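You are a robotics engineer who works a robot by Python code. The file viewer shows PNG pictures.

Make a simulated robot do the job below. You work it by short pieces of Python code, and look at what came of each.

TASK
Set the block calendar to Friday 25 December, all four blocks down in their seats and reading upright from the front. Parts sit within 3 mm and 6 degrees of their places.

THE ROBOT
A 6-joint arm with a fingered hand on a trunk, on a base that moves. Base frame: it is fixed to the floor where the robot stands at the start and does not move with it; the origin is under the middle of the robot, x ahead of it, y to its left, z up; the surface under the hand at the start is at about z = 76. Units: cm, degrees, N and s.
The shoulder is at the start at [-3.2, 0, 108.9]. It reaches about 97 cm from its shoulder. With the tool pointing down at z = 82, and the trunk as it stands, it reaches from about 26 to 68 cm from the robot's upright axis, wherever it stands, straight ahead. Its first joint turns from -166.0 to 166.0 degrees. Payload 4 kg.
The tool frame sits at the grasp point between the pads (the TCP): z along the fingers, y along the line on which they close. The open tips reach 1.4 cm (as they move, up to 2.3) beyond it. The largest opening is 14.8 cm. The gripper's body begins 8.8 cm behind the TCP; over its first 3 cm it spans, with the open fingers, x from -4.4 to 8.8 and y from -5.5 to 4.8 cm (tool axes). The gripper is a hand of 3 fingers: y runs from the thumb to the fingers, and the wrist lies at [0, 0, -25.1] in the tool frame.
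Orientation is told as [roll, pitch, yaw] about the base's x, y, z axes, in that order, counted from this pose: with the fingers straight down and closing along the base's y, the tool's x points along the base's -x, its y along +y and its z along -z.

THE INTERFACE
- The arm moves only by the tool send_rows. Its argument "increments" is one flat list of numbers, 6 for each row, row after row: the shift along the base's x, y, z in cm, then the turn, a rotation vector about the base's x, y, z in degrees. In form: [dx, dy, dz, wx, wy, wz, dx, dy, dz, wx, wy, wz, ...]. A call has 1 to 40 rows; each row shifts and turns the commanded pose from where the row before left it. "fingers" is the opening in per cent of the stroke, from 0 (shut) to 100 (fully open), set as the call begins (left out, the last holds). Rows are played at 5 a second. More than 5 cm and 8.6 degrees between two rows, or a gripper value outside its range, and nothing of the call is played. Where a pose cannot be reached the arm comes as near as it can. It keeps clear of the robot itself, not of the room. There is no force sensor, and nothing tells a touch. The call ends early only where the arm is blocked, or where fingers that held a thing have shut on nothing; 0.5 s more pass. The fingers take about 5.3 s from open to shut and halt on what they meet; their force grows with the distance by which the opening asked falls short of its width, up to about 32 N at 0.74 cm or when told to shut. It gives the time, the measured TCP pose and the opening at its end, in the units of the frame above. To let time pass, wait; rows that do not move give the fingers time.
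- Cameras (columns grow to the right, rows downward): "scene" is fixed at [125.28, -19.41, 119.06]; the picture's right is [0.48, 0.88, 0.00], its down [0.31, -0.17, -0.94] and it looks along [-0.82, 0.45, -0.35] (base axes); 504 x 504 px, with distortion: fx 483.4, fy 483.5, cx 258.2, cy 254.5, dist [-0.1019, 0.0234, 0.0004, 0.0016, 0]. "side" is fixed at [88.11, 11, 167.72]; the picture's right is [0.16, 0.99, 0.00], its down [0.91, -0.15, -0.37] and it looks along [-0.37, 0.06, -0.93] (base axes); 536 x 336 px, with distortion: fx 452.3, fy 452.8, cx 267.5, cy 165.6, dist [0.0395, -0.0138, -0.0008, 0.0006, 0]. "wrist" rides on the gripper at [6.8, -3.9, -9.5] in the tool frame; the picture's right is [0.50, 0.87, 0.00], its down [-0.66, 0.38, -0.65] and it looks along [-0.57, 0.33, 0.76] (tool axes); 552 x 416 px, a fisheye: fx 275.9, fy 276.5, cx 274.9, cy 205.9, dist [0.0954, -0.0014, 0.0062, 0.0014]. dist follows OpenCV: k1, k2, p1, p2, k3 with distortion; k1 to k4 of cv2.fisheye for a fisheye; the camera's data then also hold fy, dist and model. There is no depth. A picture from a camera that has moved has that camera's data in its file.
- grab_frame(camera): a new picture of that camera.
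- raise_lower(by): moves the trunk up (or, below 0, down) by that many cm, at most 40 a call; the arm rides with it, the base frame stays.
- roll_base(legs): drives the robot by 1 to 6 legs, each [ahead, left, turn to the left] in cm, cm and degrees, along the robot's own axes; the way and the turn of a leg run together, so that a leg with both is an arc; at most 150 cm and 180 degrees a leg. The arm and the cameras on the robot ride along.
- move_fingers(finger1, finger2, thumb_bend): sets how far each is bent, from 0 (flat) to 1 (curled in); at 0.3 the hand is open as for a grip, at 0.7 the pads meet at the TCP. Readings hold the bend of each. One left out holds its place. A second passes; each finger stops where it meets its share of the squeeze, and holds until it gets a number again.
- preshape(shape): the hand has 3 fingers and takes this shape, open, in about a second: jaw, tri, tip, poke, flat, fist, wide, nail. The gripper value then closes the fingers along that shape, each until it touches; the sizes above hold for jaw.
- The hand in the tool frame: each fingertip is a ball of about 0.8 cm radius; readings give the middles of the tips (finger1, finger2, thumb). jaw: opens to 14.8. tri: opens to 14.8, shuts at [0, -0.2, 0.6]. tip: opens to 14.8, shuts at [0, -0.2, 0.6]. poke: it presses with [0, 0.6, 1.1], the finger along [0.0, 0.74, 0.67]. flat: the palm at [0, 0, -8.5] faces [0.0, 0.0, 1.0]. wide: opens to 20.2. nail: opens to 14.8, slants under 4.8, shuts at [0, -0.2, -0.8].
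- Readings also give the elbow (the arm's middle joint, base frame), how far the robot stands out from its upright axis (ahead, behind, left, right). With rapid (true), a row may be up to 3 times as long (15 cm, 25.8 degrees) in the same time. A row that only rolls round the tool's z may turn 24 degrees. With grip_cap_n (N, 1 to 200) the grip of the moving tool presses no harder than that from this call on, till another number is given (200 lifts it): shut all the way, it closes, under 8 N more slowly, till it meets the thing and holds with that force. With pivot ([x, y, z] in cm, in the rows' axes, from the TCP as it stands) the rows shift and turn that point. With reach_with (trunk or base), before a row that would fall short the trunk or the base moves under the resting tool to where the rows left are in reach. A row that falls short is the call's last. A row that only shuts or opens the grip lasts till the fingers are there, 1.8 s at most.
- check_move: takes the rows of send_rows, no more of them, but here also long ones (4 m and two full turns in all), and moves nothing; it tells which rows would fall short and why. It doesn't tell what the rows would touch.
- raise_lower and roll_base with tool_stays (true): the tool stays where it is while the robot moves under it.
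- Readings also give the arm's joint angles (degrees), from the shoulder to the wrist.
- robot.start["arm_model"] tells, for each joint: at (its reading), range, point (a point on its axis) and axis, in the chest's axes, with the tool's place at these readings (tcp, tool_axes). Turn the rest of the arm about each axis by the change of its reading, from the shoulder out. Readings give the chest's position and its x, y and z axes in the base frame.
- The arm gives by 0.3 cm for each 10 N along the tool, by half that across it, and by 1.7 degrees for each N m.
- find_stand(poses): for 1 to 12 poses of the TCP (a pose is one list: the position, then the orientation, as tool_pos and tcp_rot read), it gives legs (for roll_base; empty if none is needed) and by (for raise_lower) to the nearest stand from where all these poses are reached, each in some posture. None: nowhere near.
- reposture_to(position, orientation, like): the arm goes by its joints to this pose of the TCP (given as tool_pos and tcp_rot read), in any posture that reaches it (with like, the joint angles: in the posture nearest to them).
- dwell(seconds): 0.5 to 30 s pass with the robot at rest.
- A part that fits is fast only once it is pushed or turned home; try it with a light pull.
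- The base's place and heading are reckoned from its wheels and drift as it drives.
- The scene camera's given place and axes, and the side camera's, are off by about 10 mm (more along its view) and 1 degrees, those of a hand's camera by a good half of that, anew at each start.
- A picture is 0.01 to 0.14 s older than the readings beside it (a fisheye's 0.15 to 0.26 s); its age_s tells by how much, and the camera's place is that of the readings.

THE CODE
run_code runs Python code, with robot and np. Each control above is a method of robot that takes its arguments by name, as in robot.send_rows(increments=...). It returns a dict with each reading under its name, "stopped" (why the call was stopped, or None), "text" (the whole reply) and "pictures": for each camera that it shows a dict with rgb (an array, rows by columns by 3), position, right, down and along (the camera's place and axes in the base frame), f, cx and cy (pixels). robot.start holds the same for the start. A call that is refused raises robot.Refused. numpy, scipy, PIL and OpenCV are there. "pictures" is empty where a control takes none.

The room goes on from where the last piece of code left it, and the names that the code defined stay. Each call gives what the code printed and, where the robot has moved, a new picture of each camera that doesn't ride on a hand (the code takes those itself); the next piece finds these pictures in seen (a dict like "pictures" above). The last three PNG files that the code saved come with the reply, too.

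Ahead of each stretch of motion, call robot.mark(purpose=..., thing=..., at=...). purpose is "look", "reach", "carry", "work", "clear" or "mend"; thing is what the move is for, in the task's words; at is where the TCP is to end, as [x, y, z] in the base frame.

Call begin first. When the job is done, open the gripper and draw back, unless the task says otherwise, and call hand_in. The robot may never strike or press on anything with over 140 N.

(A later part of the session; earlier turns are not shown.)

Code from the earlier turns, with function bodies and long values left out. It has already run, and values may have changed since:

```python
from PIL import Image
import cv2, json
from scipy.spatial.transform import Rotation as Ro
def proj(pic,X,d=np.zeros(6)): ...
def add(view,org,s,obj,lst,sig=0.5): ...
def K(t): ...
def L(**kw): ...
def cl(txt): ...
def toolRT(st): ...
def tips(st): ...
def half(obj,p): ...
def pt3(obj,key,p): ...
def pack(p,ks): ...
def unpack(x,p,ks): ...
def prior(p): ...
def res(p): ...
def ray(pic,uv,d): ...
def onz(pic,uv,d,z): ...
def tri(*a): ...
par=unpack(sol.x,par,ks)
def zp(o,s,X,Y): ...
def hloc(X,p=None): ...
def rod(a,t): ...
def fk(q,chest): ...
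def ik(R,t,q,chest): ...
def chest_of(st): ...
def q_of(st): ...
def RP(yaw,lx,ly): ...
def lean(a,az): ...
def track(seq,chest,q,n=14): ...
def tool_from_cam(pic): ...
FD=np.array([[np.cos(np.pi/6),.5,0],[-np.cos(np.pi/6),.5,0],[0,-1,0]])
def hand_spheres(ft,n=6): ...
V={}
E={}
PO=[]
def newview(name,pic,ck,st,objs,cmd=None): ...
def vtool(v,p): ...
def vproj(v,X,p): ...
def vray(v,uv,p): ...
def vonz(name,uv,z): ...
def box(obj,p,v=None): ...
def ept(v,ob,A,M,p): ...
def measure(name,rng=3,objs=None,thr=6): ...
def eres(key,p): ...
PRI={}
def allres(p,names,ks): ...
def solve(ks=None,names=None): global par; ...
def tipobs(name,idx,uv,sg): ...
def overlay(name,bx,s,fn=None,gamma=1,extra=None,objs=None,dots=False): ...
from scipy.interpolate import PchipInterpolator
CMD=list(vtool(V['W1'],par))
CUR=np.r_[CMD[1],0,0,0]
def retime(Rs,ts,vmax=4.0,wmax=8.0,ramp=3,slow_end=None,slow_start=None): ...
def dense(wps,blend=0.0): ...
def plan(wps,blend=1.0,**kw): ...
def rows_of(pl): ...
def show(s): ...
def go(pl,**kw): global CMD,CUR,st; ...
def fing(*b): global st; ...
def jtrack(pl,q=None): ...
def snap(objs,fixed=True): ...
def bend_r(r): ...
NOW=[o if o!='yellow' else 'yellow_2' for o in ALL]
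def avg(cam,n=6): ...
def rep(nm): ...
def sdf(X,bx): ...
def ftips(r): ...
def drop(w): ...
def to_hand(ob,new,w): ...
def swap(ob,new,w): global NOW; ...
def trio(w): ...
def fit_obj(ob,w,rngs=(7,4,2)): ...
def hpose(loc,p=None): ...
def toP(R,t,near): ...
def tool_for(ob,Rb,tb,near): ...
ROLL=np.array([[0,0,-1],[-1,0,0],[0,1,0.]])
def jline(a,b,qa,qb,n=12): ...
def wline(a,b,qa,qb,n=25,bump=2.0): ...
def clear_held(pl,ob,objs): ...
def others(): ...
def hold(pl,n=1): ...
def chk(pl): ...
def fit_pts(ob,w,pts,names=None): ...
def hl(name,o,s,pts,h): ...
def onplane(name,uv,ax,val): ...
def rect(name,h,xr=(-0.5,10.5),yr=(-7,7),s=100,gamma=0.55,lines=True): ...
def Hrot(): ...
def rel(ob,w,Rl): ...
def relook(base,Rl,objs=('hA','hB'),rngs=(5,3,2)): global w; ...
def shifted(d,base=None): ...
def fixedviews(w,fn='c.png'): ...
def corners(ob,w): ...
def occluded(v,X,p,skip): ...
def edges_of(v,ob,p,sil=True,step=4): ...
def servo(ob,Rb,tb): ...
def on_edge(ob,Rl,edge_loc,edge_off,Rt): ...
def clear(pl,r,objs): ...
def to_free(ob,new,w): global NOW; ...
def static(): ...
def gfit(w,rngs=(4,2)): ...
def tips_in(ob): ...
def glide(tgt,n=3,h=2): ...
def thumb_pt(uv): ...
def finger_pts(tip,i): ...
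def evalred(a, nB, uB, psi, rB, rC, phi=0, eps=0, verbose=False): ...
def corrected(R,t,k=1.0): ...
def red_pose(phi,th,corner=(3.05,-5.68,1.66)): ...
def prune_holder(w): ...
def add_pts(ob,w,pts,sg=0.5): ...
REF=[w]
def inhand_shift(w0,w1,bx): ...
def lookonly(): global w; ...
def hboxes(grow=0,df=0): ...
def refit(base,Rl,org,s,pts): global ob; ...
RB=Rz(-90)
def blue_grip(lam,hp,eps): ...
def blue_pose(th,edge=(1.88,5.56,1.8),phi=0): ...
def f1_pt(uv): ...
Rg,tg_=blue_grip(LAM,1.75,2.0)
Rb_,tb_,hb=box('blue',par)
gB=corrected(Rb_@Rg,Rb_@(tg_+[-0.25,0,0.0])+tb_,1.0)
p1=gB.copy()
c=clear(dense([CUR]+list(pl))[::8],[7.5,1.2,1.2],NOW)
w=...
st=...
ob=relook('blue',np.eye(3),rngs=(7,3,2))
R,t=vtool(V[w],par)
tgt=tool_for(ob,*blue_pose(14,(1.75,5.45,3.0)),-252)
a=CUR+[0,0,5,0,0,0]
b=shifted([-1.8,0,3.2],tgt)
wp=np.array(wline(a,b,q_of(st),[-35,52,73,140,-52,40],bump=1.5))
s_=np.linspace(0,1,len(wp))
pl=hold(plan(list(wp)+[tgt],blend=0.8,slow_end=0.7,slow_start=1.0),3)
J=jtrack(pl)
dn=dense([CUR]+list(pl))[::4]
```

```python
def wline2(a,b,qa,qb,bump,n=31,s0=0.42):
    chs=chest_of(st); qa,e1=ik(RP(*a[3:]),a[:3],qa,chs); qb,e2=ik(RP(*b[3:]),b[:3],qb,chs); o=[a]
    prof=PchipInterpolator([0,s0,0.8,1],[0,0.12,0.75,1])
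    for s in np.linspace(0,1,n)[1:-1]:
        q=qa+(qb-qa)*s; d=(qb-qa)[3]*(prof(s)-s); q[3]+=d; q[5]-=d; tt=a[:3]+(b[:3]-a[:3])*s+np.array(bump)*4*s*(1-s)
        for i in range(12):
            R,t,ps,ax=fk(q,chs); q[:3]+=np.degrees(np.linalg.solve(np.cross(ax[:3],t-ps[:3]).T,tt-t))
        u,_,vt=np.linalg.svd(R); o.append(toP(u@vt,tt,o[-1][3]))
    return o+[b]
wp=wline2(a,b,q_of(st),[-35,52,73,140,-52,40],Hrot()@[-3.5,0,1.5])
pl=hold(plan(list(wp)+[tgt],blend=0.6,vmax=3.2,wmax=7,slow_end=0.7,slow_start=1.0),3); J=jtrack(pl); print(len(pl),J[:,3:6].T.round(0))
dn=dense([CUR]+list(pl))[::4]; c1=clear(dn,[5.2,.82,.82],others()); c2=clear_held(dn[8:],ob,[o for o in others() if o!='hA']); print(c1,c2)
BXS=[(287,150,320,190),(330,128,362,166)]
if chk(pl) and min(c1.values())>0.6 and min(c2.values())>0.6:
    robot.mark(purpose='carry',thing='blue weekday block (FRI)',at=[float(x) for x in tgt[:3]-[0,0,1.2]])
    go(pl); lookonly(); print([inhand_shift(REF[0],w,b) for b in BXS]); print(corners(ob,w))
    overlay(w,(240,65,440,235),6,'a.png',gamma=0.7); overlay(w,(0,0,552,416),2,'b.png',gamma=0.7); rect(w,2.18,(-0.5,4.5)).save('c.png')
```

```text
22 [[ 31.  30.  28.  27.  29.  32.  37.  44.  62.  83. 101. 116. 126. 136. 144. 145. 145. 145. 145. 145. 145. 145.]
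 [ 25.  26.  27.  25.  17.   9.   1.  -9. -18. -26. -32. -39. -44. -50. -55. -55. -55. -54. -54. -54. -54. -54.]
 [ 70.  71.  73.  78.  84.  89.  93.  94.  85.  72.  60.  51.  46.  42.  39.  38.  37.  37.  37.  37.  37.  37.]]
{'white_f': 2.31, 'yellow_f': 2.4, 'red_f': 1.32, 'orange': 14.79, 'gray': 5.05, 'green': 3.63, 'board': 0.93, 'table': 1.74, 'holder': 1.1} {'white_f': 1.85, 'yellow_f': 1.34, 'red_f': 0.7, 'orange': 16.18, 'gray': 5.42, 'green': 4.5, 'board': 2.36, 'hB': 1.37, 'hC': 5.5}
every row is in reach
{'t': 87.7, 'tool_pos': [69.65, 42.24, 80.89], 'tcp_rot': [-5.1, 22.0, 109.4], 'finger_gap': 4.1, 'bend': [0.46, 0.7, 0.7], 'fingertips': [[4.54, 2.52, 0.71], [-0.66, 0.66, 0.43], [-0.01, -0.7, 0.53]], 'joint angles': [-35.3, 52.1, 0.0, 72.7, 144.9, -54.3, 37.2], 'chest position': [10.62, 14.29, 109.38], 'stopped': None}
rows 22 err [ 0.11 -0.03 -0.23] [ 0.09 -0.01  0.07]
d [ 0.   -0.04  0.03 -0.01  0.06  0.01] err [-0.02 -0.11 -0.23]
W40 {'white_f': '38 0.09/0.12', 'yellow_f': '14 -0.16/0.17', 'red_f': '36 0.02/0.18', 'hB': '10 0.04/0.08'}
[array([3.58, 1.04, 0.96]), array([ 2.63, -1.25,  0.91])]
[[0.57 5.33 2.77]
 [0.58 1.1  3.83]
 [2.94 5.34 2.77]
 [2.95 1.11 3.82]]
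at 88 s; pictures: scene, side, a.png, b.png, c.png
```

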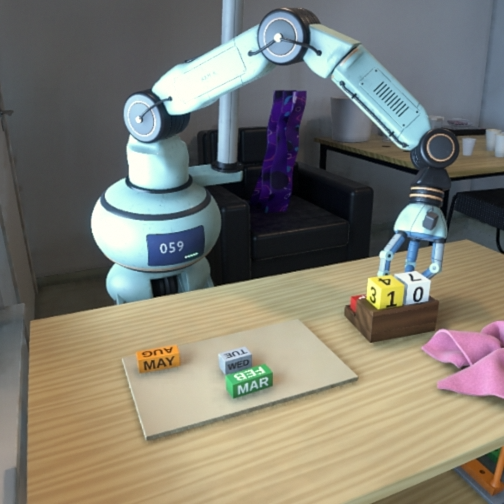

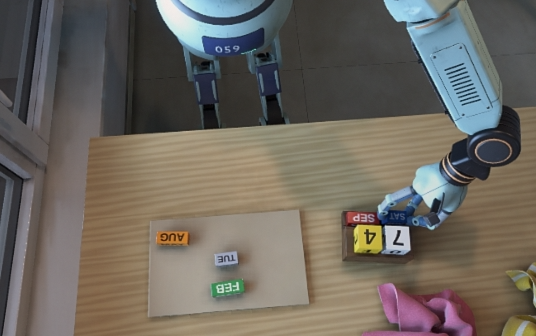

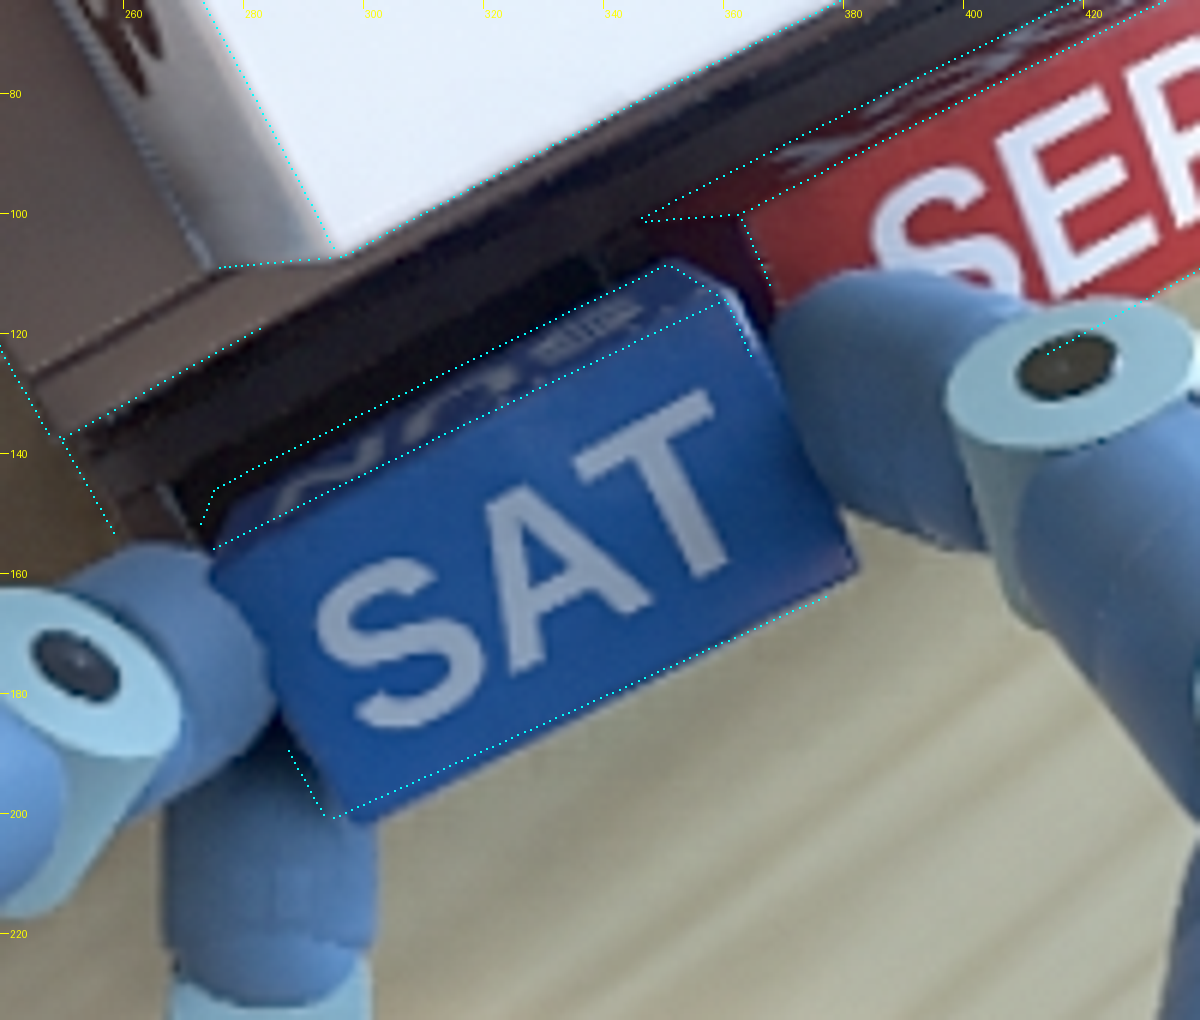

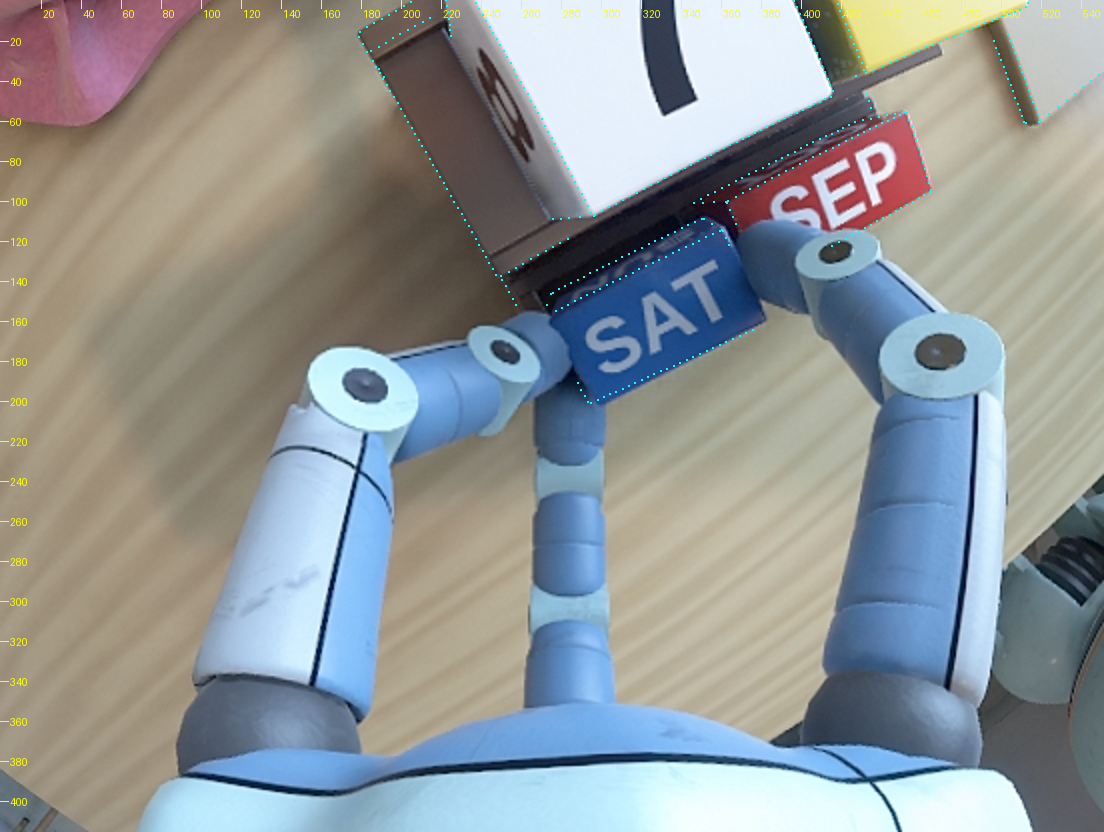

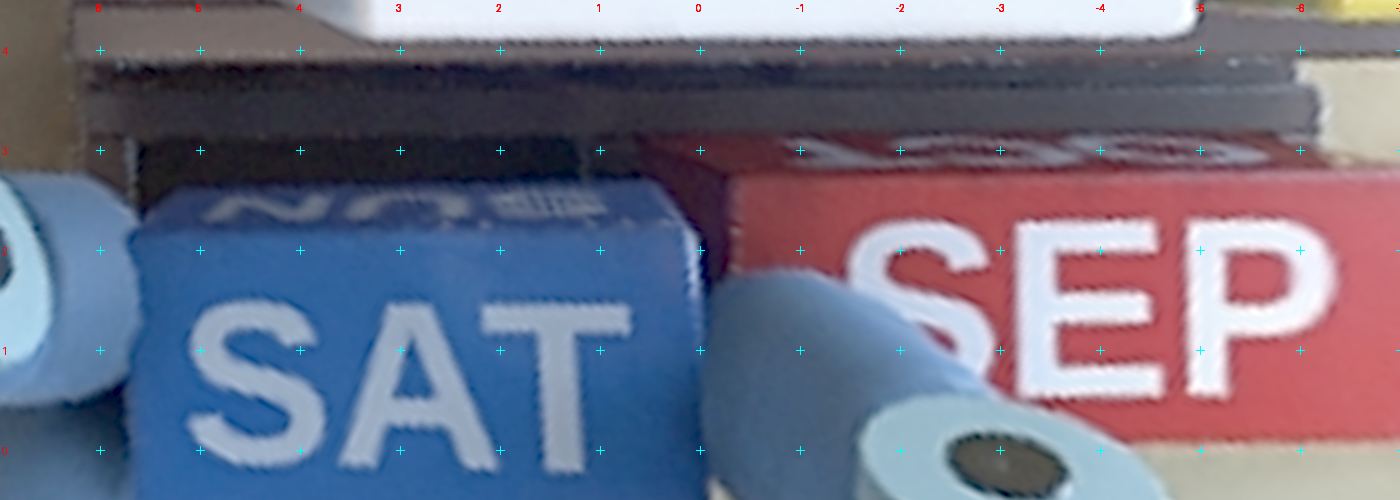

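```python
refit('blue',RB,(240,65),6,[('+++',737,287),('-++',208,570),('+-+',860,572),('--+',352,828),('++-',680,255),('-+-',232,502)]); print(tips_in(ob)+hb)
fit_obj('red_f',w,(1.5,)); rel('red_f',w,ROLL); print(corners('red_f',w))
overlay(w,(240,65,440,235),6,'b.png',gamma=0.7,dots=True)
rr=(np.array(st['fingertips'])*FD).sum(1)
for th in(11,12,13,14):
    v_=tool_for(ob,*blue_pose(th,(1.88,5.55,1.8)),-252); print(th,clear([v_],rr,['red_f']),clear([v_],rr+[.3,.7,.7],['red_f']))
t1=servo(ob,*blue_pose(13.5,(1.88,5.35,2.38)))
go(glide(t1,2,3)); lookonly(); print([inhand_shift(REF[0],w,b) for b in BXS]); rel(ob,w,RB); print(corners(ob,w))
overlay(w,(240,65,440,235),6,'a.png',gamma=0.6); rect(w,2.18,(-0.5,4.5),gamma=.45).save('c.png')
```

```text
blue_h22 [69.23 39.44 80.52] [ -2.1  -14.1  -99.47] par [  2.14   1.29   1.16 159.04  39.69  10.11] sd [0.02 0.02 0.04 0.51 0.66 0.97]
blue_h22 centre [1.69 3.38 4.51] bottom centre [1.67 3.09 3.37] rot [-14.15   1.73   2.61]
[[0.38 5.15 2.88]
 [0.59 0.93 3.94]
 [2.74 5.25 2.79]
 [2.95 1.03 3.86]]
[[ 4.85  1.07  1.77]
 [-0.61  0.26  1.52]
 [-0.69  1.73  1.86]]
red_f [68.2  33.65 79.02] [  89.22   -0.04 -102.25] par [ 68.2   33.65  79.02  62.5  -77.58 -78.59] sd [0.02 0.04 0.07 1.55 0.71 1.27]
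red_f centre [ 1.94 -2.5   3.02] bottom centre [ 1.92 -2.5   1.84] rot [-0.05  0.78  0.11]
[[ 0.73  0.56  1.85]
 [ 0.74 -5.57  1.86]
 [ 3.1   0.57  1.82]
 [ 3.11 -5.57  1.83]]
11 {'red_f': -0.14, 'table': 2.2, 'holder': 0.14} {'red_f': -0.31, 'table': 1.94, 'holder': 0.11}
12 {'red_f': -0.06, 'table': 2.18, 'holder': 0.13} {'red_f': -0.21, 'table': 1.92, 'holder': 0.1}
13 {'red_f': 0.03, 'table': 2.17, 'holder': 0.12} {'red_f': -0.12, 'table': 1.9, 'holder': 0.1}
14 {'red_f': 0.11, 'table': 2.15, 'holder': 0.11} {'red_f': -0.02, 'table': 1.87, 'holder': 0.1}
{'t': 88.8, 'tool_pos': [69.94, 42.32, 80.53], 'tcp_rot': [-7.1, 22.6, 106.1], 'finger_gap': 4.1, 'bend': [0.46, 0.7, 0.7], 'fingertips': [[4.54, 2.52, 0.71], [-0.66, 0.66, 0.43], [-0.01, -0.7, 0.53]], 'joint angles': [-35.5, 52.7, 0.0, 72.7, 143.0, -53.7, 41.6], 'chest position': [10.62, 14.29, 109.38], 'stopped': None}
rows 5 err [ 0.09 -0.02 -0.14] [-0.12  0.16 -0.09]
d [-0.04 -0.11  0.02  0.02 -0.03  0.13] err [-0.03 -0.17 -0.19]
W41 {'white_f': '38 0.07/0.11', 'yellow_f': '8 -0.30/0.30', 'red_f': '35 -0.03/0.15', 'hB': '14 0.04/0.06'}
[array([-0.03, -0.  ,  1.  ]), array([-0.  , -0.02,  0.99])]
blue_h22 centre [1.88 3.44 4.09] bottom centre [1.89 3.17 2.94] rot [-13.65  -0.04   0.03]
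[[0.7  5.28 2.42]
 [0.7  1.05 3.45]
 [3.07 5.28 2.42]
 [3.07 1.05 3.45]]
at 89 s; pictures: scene, side, b.png, a.png, c.png
```

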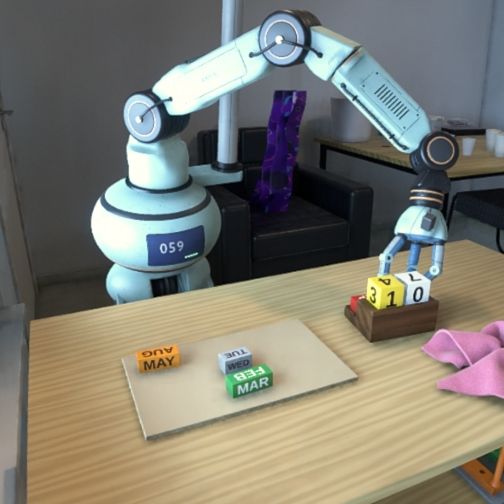

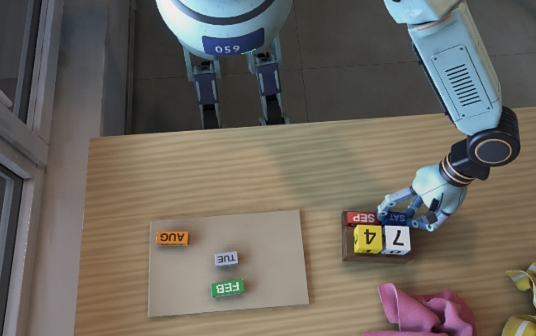

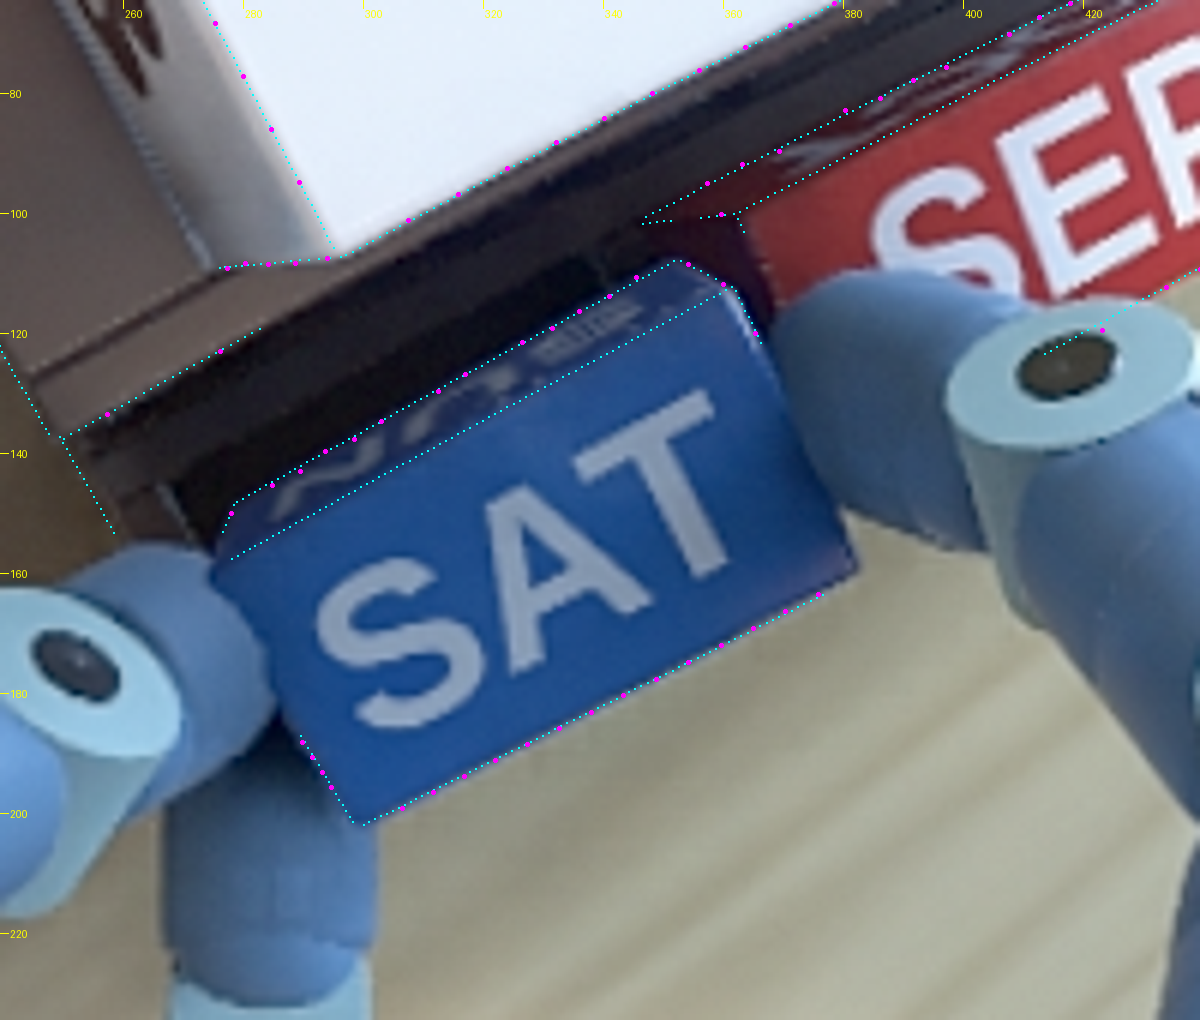

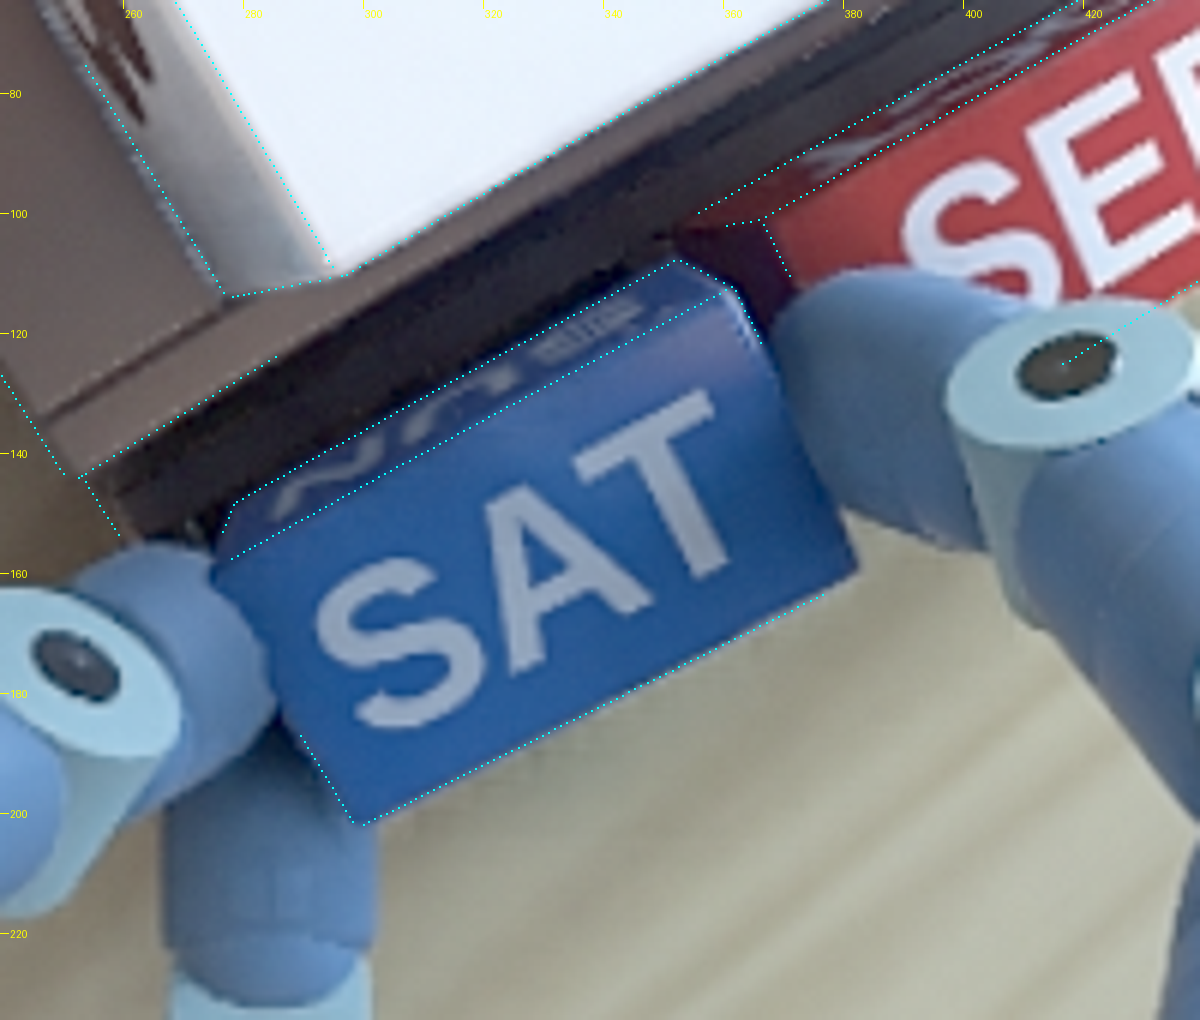

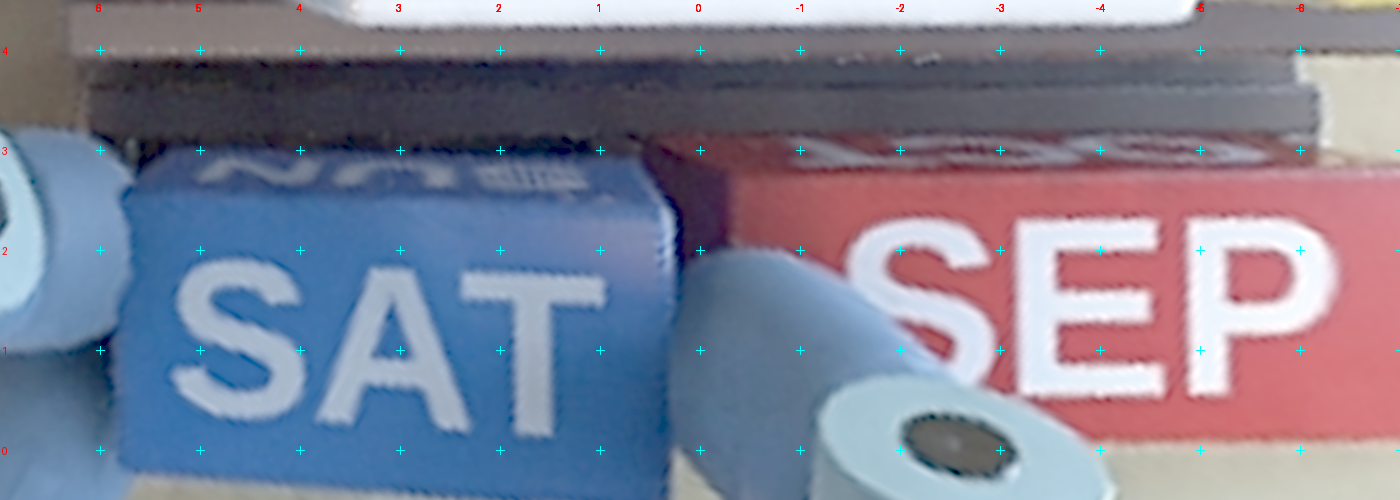

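```python
t1=servo(ob,*blue_pose(14.2,(1.88,5.46,1.98)))
go(glide(t1,3,2)); lookonly(); sh=np.array([inhand_shift(REF[0],w,b) for b in BXS]); print(sh); C=corners(ob,w); print(C)
if abs(sh[:,:2]).max()<0.7 and C[:,2].min()<2.12:
    t1=servo(ob,*blue_pose(14.2,(1.88,5.66,1.80)))
    go(glide(t1,2,2)); lookonly(); print([inhand_shift(REF[0],w,b) for b in BXS]); print(corners(ob,w))
overlay(w,(240,65,440,235),6,'a.png',gamma=0.6); rect(w,2.18,(-0.5,4.5),gamma=.45).save('c.png')
R,t=vtool(V[w],par); print(hloc(np.array(st['fingertips'])@R.T+t))
```

```text
{'t': 90.3, 'tool_pos': [69.89, 42.41, 80.25], 'tcp_rot': [-6.7, 23.1, 106.5], 'finger_gap': 4.18, 'bend': [0.46, 0.7, 0.7], 'fingertips': [[4.47, 2.54, 0.68], [-0.62, 0.13, 0.63], [0.03, -1.01, 0.62]], 'joint angles': [-35.7, 53.6, 0.0, 71.6, 143.0, -54.7, 41.3], 'chest position': [10.6, 14.28, 109.38], 'stopped': None}
rows 5 err [-0.   -0.12  0.03] [-0.18  0.22  0.19]
d [-0.02 -0.1  -0.18  0.29 -0.19  0.16] err [-0.07 -0.27 -0.14]
W42 {'white_f': '34 -0.01/0.09', 'yellow_f': '6 -0.12/0.12', 'red_f': '41 -0.04/0.26', 'hB': '13 0.28/0.28'}
[[-7.46 -5.02  0.94]
 [-6.24 -2.18  0.9 ]]
[[0.68 5.36 2.02]
 [0.69 1.13 3.08]
 [3.05 5.37 2.02]
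 [3.06 1.14 3.08]]
[[1.71 1.14 4.91]
 [1.47 6.51 3.24]
 [2.72 6.58 3.63]]
at 90 s; pictures: scene, side, a.png, c.png
```

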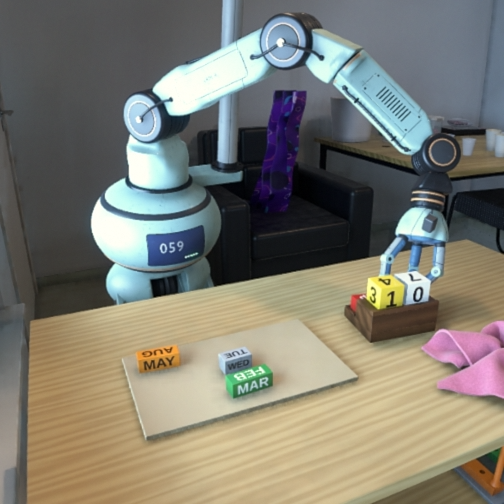

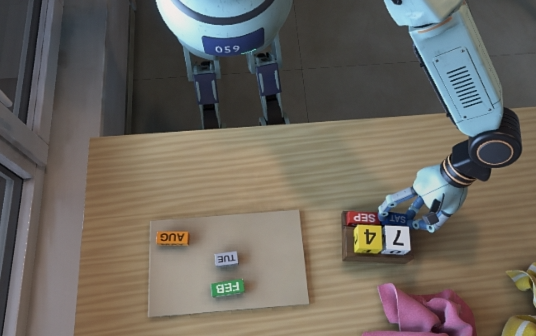

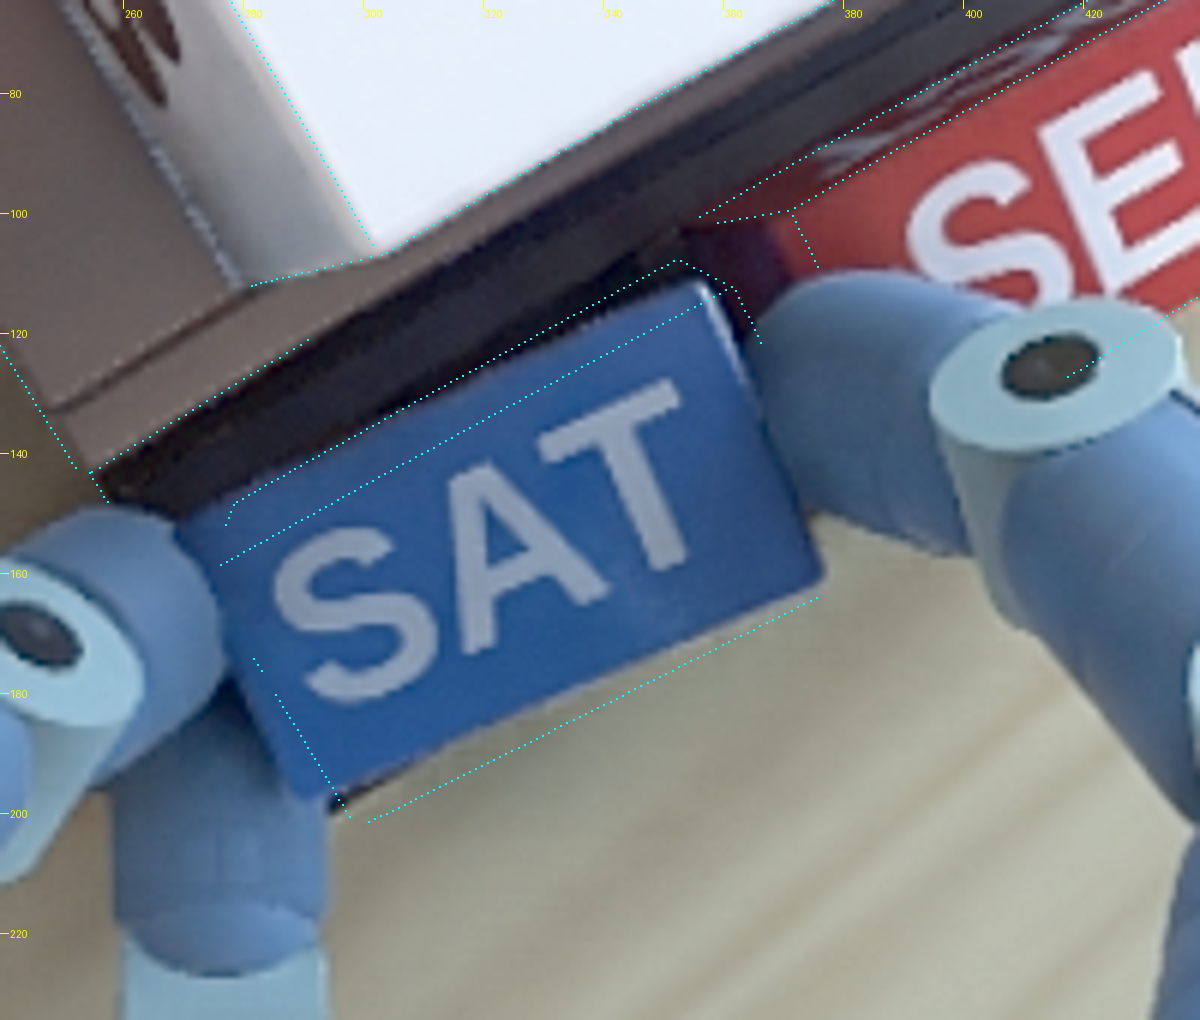

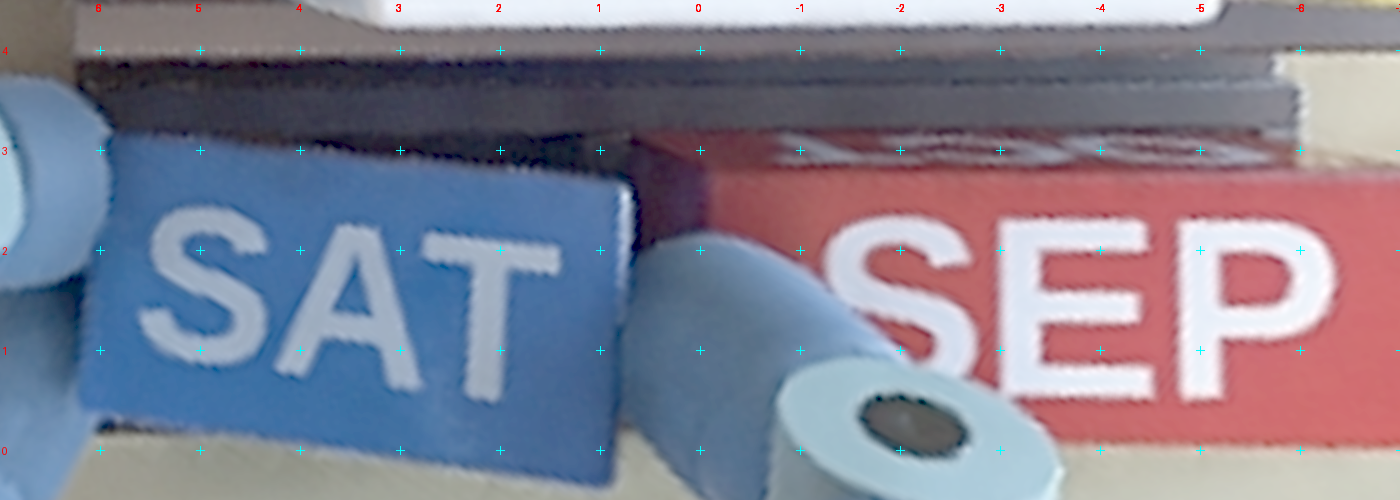

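```python
par['d'+w]=np.zeros(6)
for r in(6,4,2,1.5): measure(w,r,['white_f','yellow_f','red_f','hB']); solve(['d'+w],[w]); print(par['d'+w])
refit('blue',RB,(240,65),6,[('+++',708,279),('-++',175,525),('+-+',826,578),('--+',300,806)]); print(tips_in(ob)+hb)
R,t=vtool(V[w],par); print(hloc(np.array(st['fingertips'])@R.T+t),t-CMD[1])
overlay(w,(170,0,480,240),4,'a.png',gamma=0.6,dots=True); overlay('W41',(170,0,480,240),4,'b.png',gamma=0.6,dots=True)
im=Image.new('RGB',(1440,720)); im.paste(overlay('D41',(365,190,425,250),12,gamma=.7),(0,0)); im.paste(overlay('D42',(365,190,425,250),12,gamma=.7),(720,0)); im.save('c.png')
```

```text
[-0.01 -0.09 -0.13  0.35 -0.25  0.13]
[-0.   -0.09 -0.14  0.32 -0.33  0.12]
[-0.01 -0.09 -0.17  0.29 -0.23  0.14]
[-0.02 -0.1  -0.18  0.29 -0.19  0.16]
blue_h23 [69.56 39.75 79.6 ] [  -7.3   -11.63 -106.68] par [  1.97   1.11   1.22 149.64  43.57  15.21] sd [0.07 0.08 0.04 3.84 1.44 3.98]
blue_h23 centre [1.96 3.75 3.6 ] bottom centre [1.79 3.52 2.45] rot [-11.34   7.71  -5.05]
[[0.46 1.52 3.04]
 [0.78 5.77 2.16]
 [2.8  1.28 2.74]
 [3.12 5.53 1.86]]
[[ 5.01  1.03  1.92]
 [-0.56  0.47  1.29]
 [-0.64  1.65  1.86]]
[[1.71 1.14 4.91]
 [1.47 6.51 3.24]
 [2.72 6.58 3.63]] [-0.07 -0.27 -0.14]
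at 90 s; pictures: a.png, b.png, c.png
```

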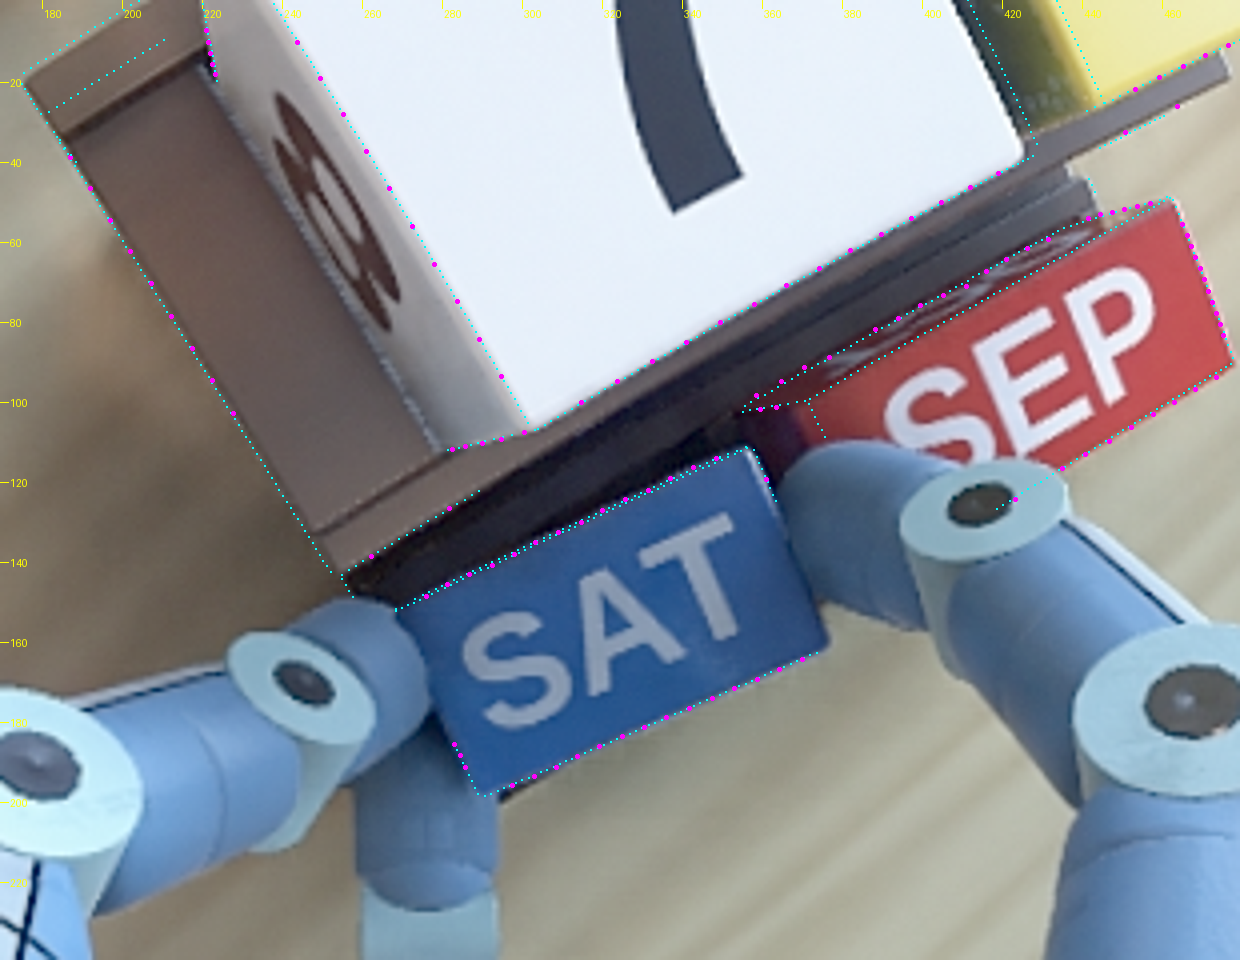

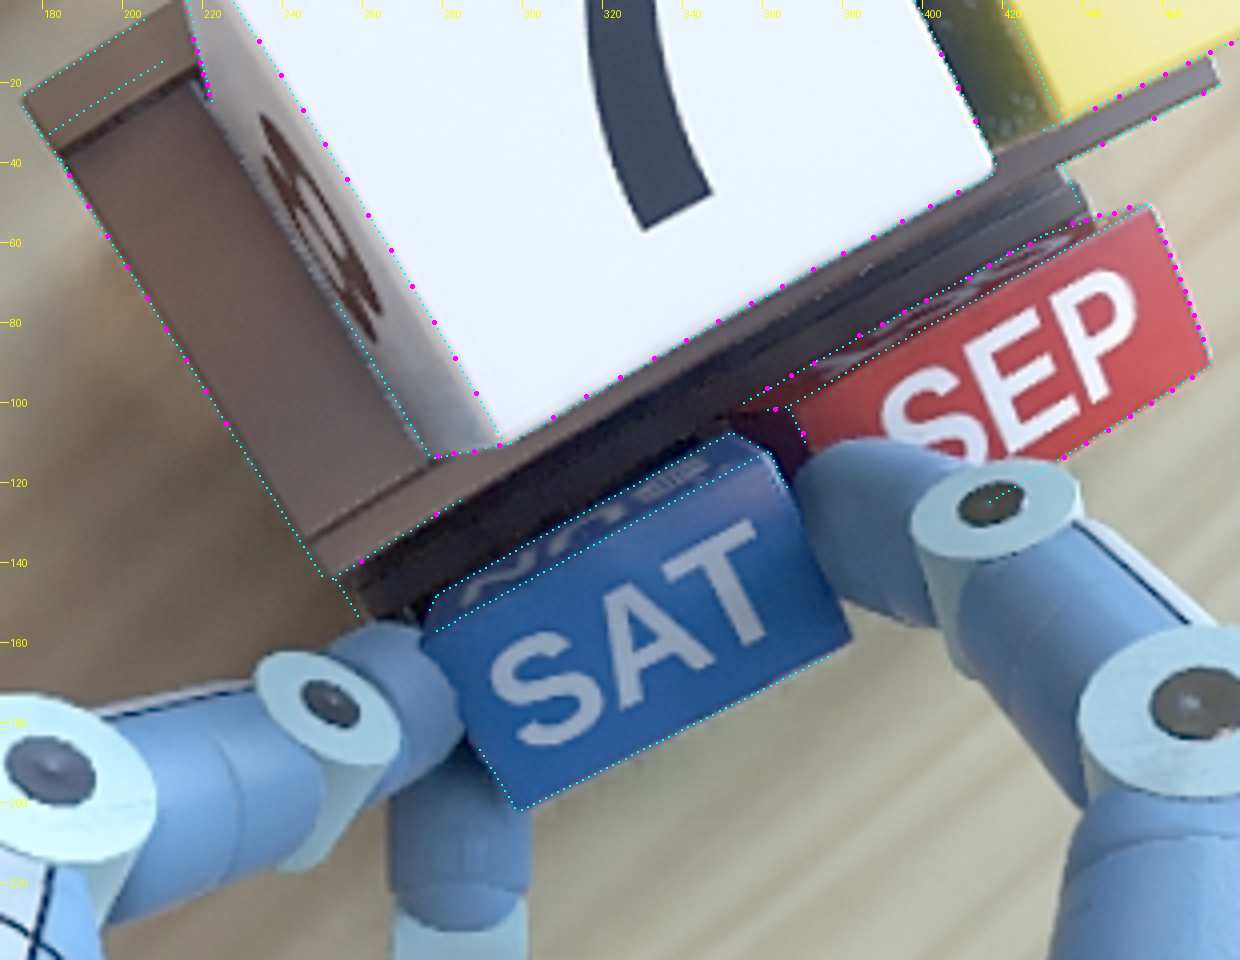

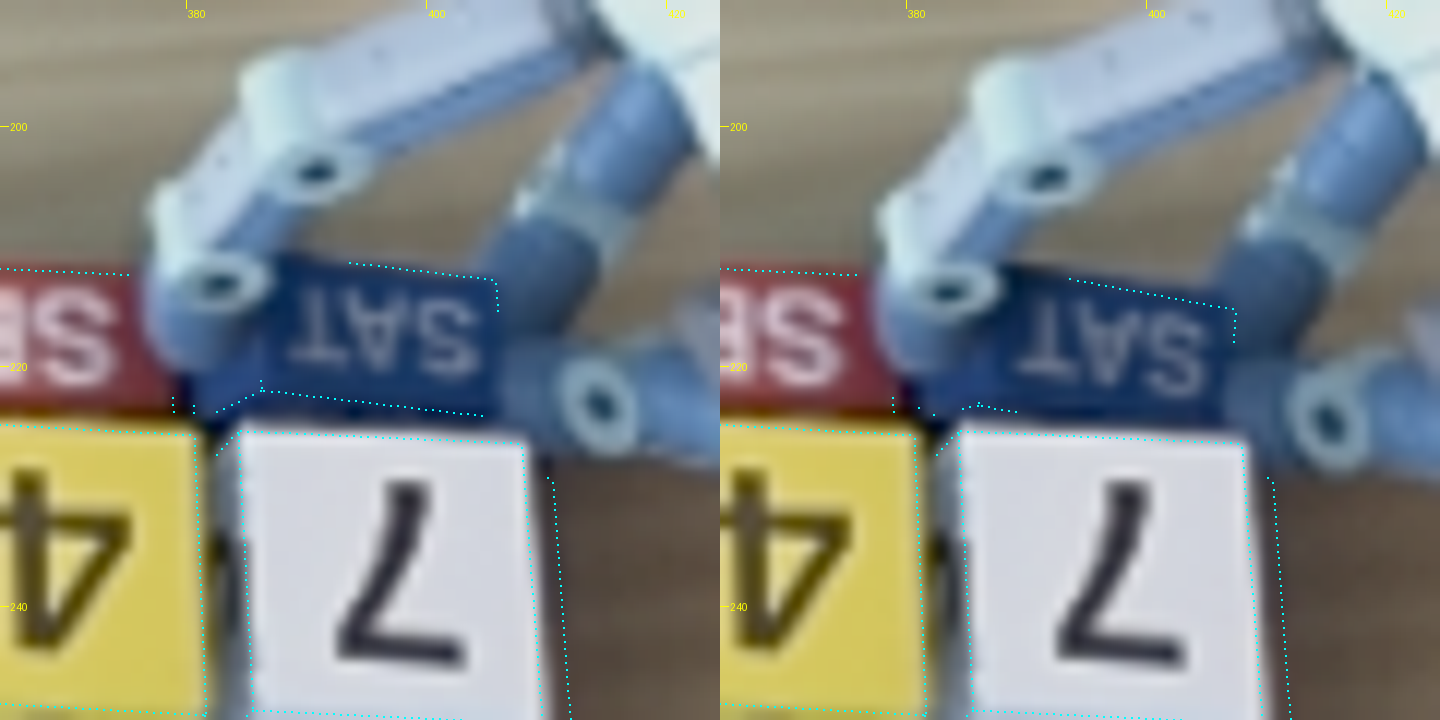

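```python
def track_view(w0,w1,pts,hw=9):
    # carry known 3D points from a good view into the next one by matching patches
    X=np.array(pts); u0=vproj(V[w0],X,par); par['d'+w1]=np.zeros(6); u1=vproj(V[w1],X,par); o=[];keep=[]
    A=V[w0]['pic']['rgb'].astype(np.float32); B=V[w1]['pic']['rgb'].astype(np.float32)
    for i,(a,b) in enumerate(zip(u0,u1)):
        T=cv2.getRectSubPix(A,(2*hw+1,2*hw+1),tuple(map(float,a))); S=cv2.getRectSubPix(B,(2*hw+17,2*hw+17),tuple(map(float,b)))
        r=cv2.matchTemplate(S,T,cv2.TM_CCOEFF_NORMED); r=cv2.resize(r,None,fx=9,fy=9,interpolation=cv2.INTER_CUBIC); y,x=np.unravel_index(r.argmax(),r.shape)
        if r.max()>0.9: o.append(b+[(x-4)/9-8,(y-4)/9-8]); keep.append(i)
    X=X[keep]; o=np.array(o)
    for k in [k for k in E if k[0]==w1 and '_h' not in k[1]]: E.pop(k)
    PO.append((w1,lambda p,v:X,o,0.5)); solve(['d'+w1],[w1]); print('tracked',len(X),par['d'+w1],np.abs(vproj(V[w1],X,par)-o).max(1))
    measure(w1,1.5,['white_f','yellow_f','red_f','hB']); solve(['d'+w1],[w1]); print(par['d'+w1],'err',vtool(V[w1],par)[1]-CMD[1])
def topc(ob):
    R,t,h=box(ob,par); C=np.array([[x,y,z] for x in(-1,1) for y in(-1,1) for z in(-1,1)])*h@R.T+t; C=C[np.argsort(-C[:,2])[:4]]; return C[np.argsort(hloc(C)[:,0])]
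rc=topc('red_f'); yc=topc('yellow_f')[:2]
FIX=list(topc('white_f')[:2])+[yc[hloc(yc)[:,1].argmax()]]+list(rc[hloc(rc)[:,1]<-3])+[hpose([9.85,6.28,5.95]),hpose([4.2,-6.28,5.55]),hpose([4.68,6.25,5.5]),hpose([9.25,4.72,5.5]),hpose([4.68,4.7,5.5])]
track_view('W41',w,FIX)
fit_obj(ob,w,(1.5,)); rel(ob,w,RB); print(corners(ob,w)); R,t=vtool(V[w],par); print(hloc(np.array(st['fingertips'])@R.T+t), hloc(vray(V[w],[(0,0)],par)[0]))
overlay(w,(170,0,480,240),4,'a.png',gamma=0.6,dots=True); rect(w,2.18,(-0.5,4.5),gamma=.45).save('c.png')
```

```text
tracked 10 [-0.01 -0.09 -0.02  0.01 -0.03  0.04] [0.07 0.1  0.25 3.07 2.87 0.14 0.28 0.16 0.41 0.1 ]
[-0.01 -0.09 -0.02 -0.01 -0.07  0.09] err [-0.06 -0.27  0.01]
blue_h23 [69.56 39.75 79.74] [  -7.32  -11.77 -106.76] par [  1.95   1.13   1.25 149.64  43.63  15.47] sd [0.04 0.03 0.05 0.43 1.11 3.04]
blue_h23 centre [1.95 3.75 3.73] bottom centre [1.78 3.52 2.58] rot [-11.47   7.75  -5.14]
[[0.45 1.52 3.18]
 [0.78 5.77 2.29]
 [2.78 1.27 2.88]
 [3.11 5.53 1.99]]
[[1.71 1.15 5.09]
 [1.48 6.51 3.4 ]
 [2.73 6.59 3.79]] [[ 5.12  6.11 16.68]]
at 90 s; pictures: a.png, c.png
```

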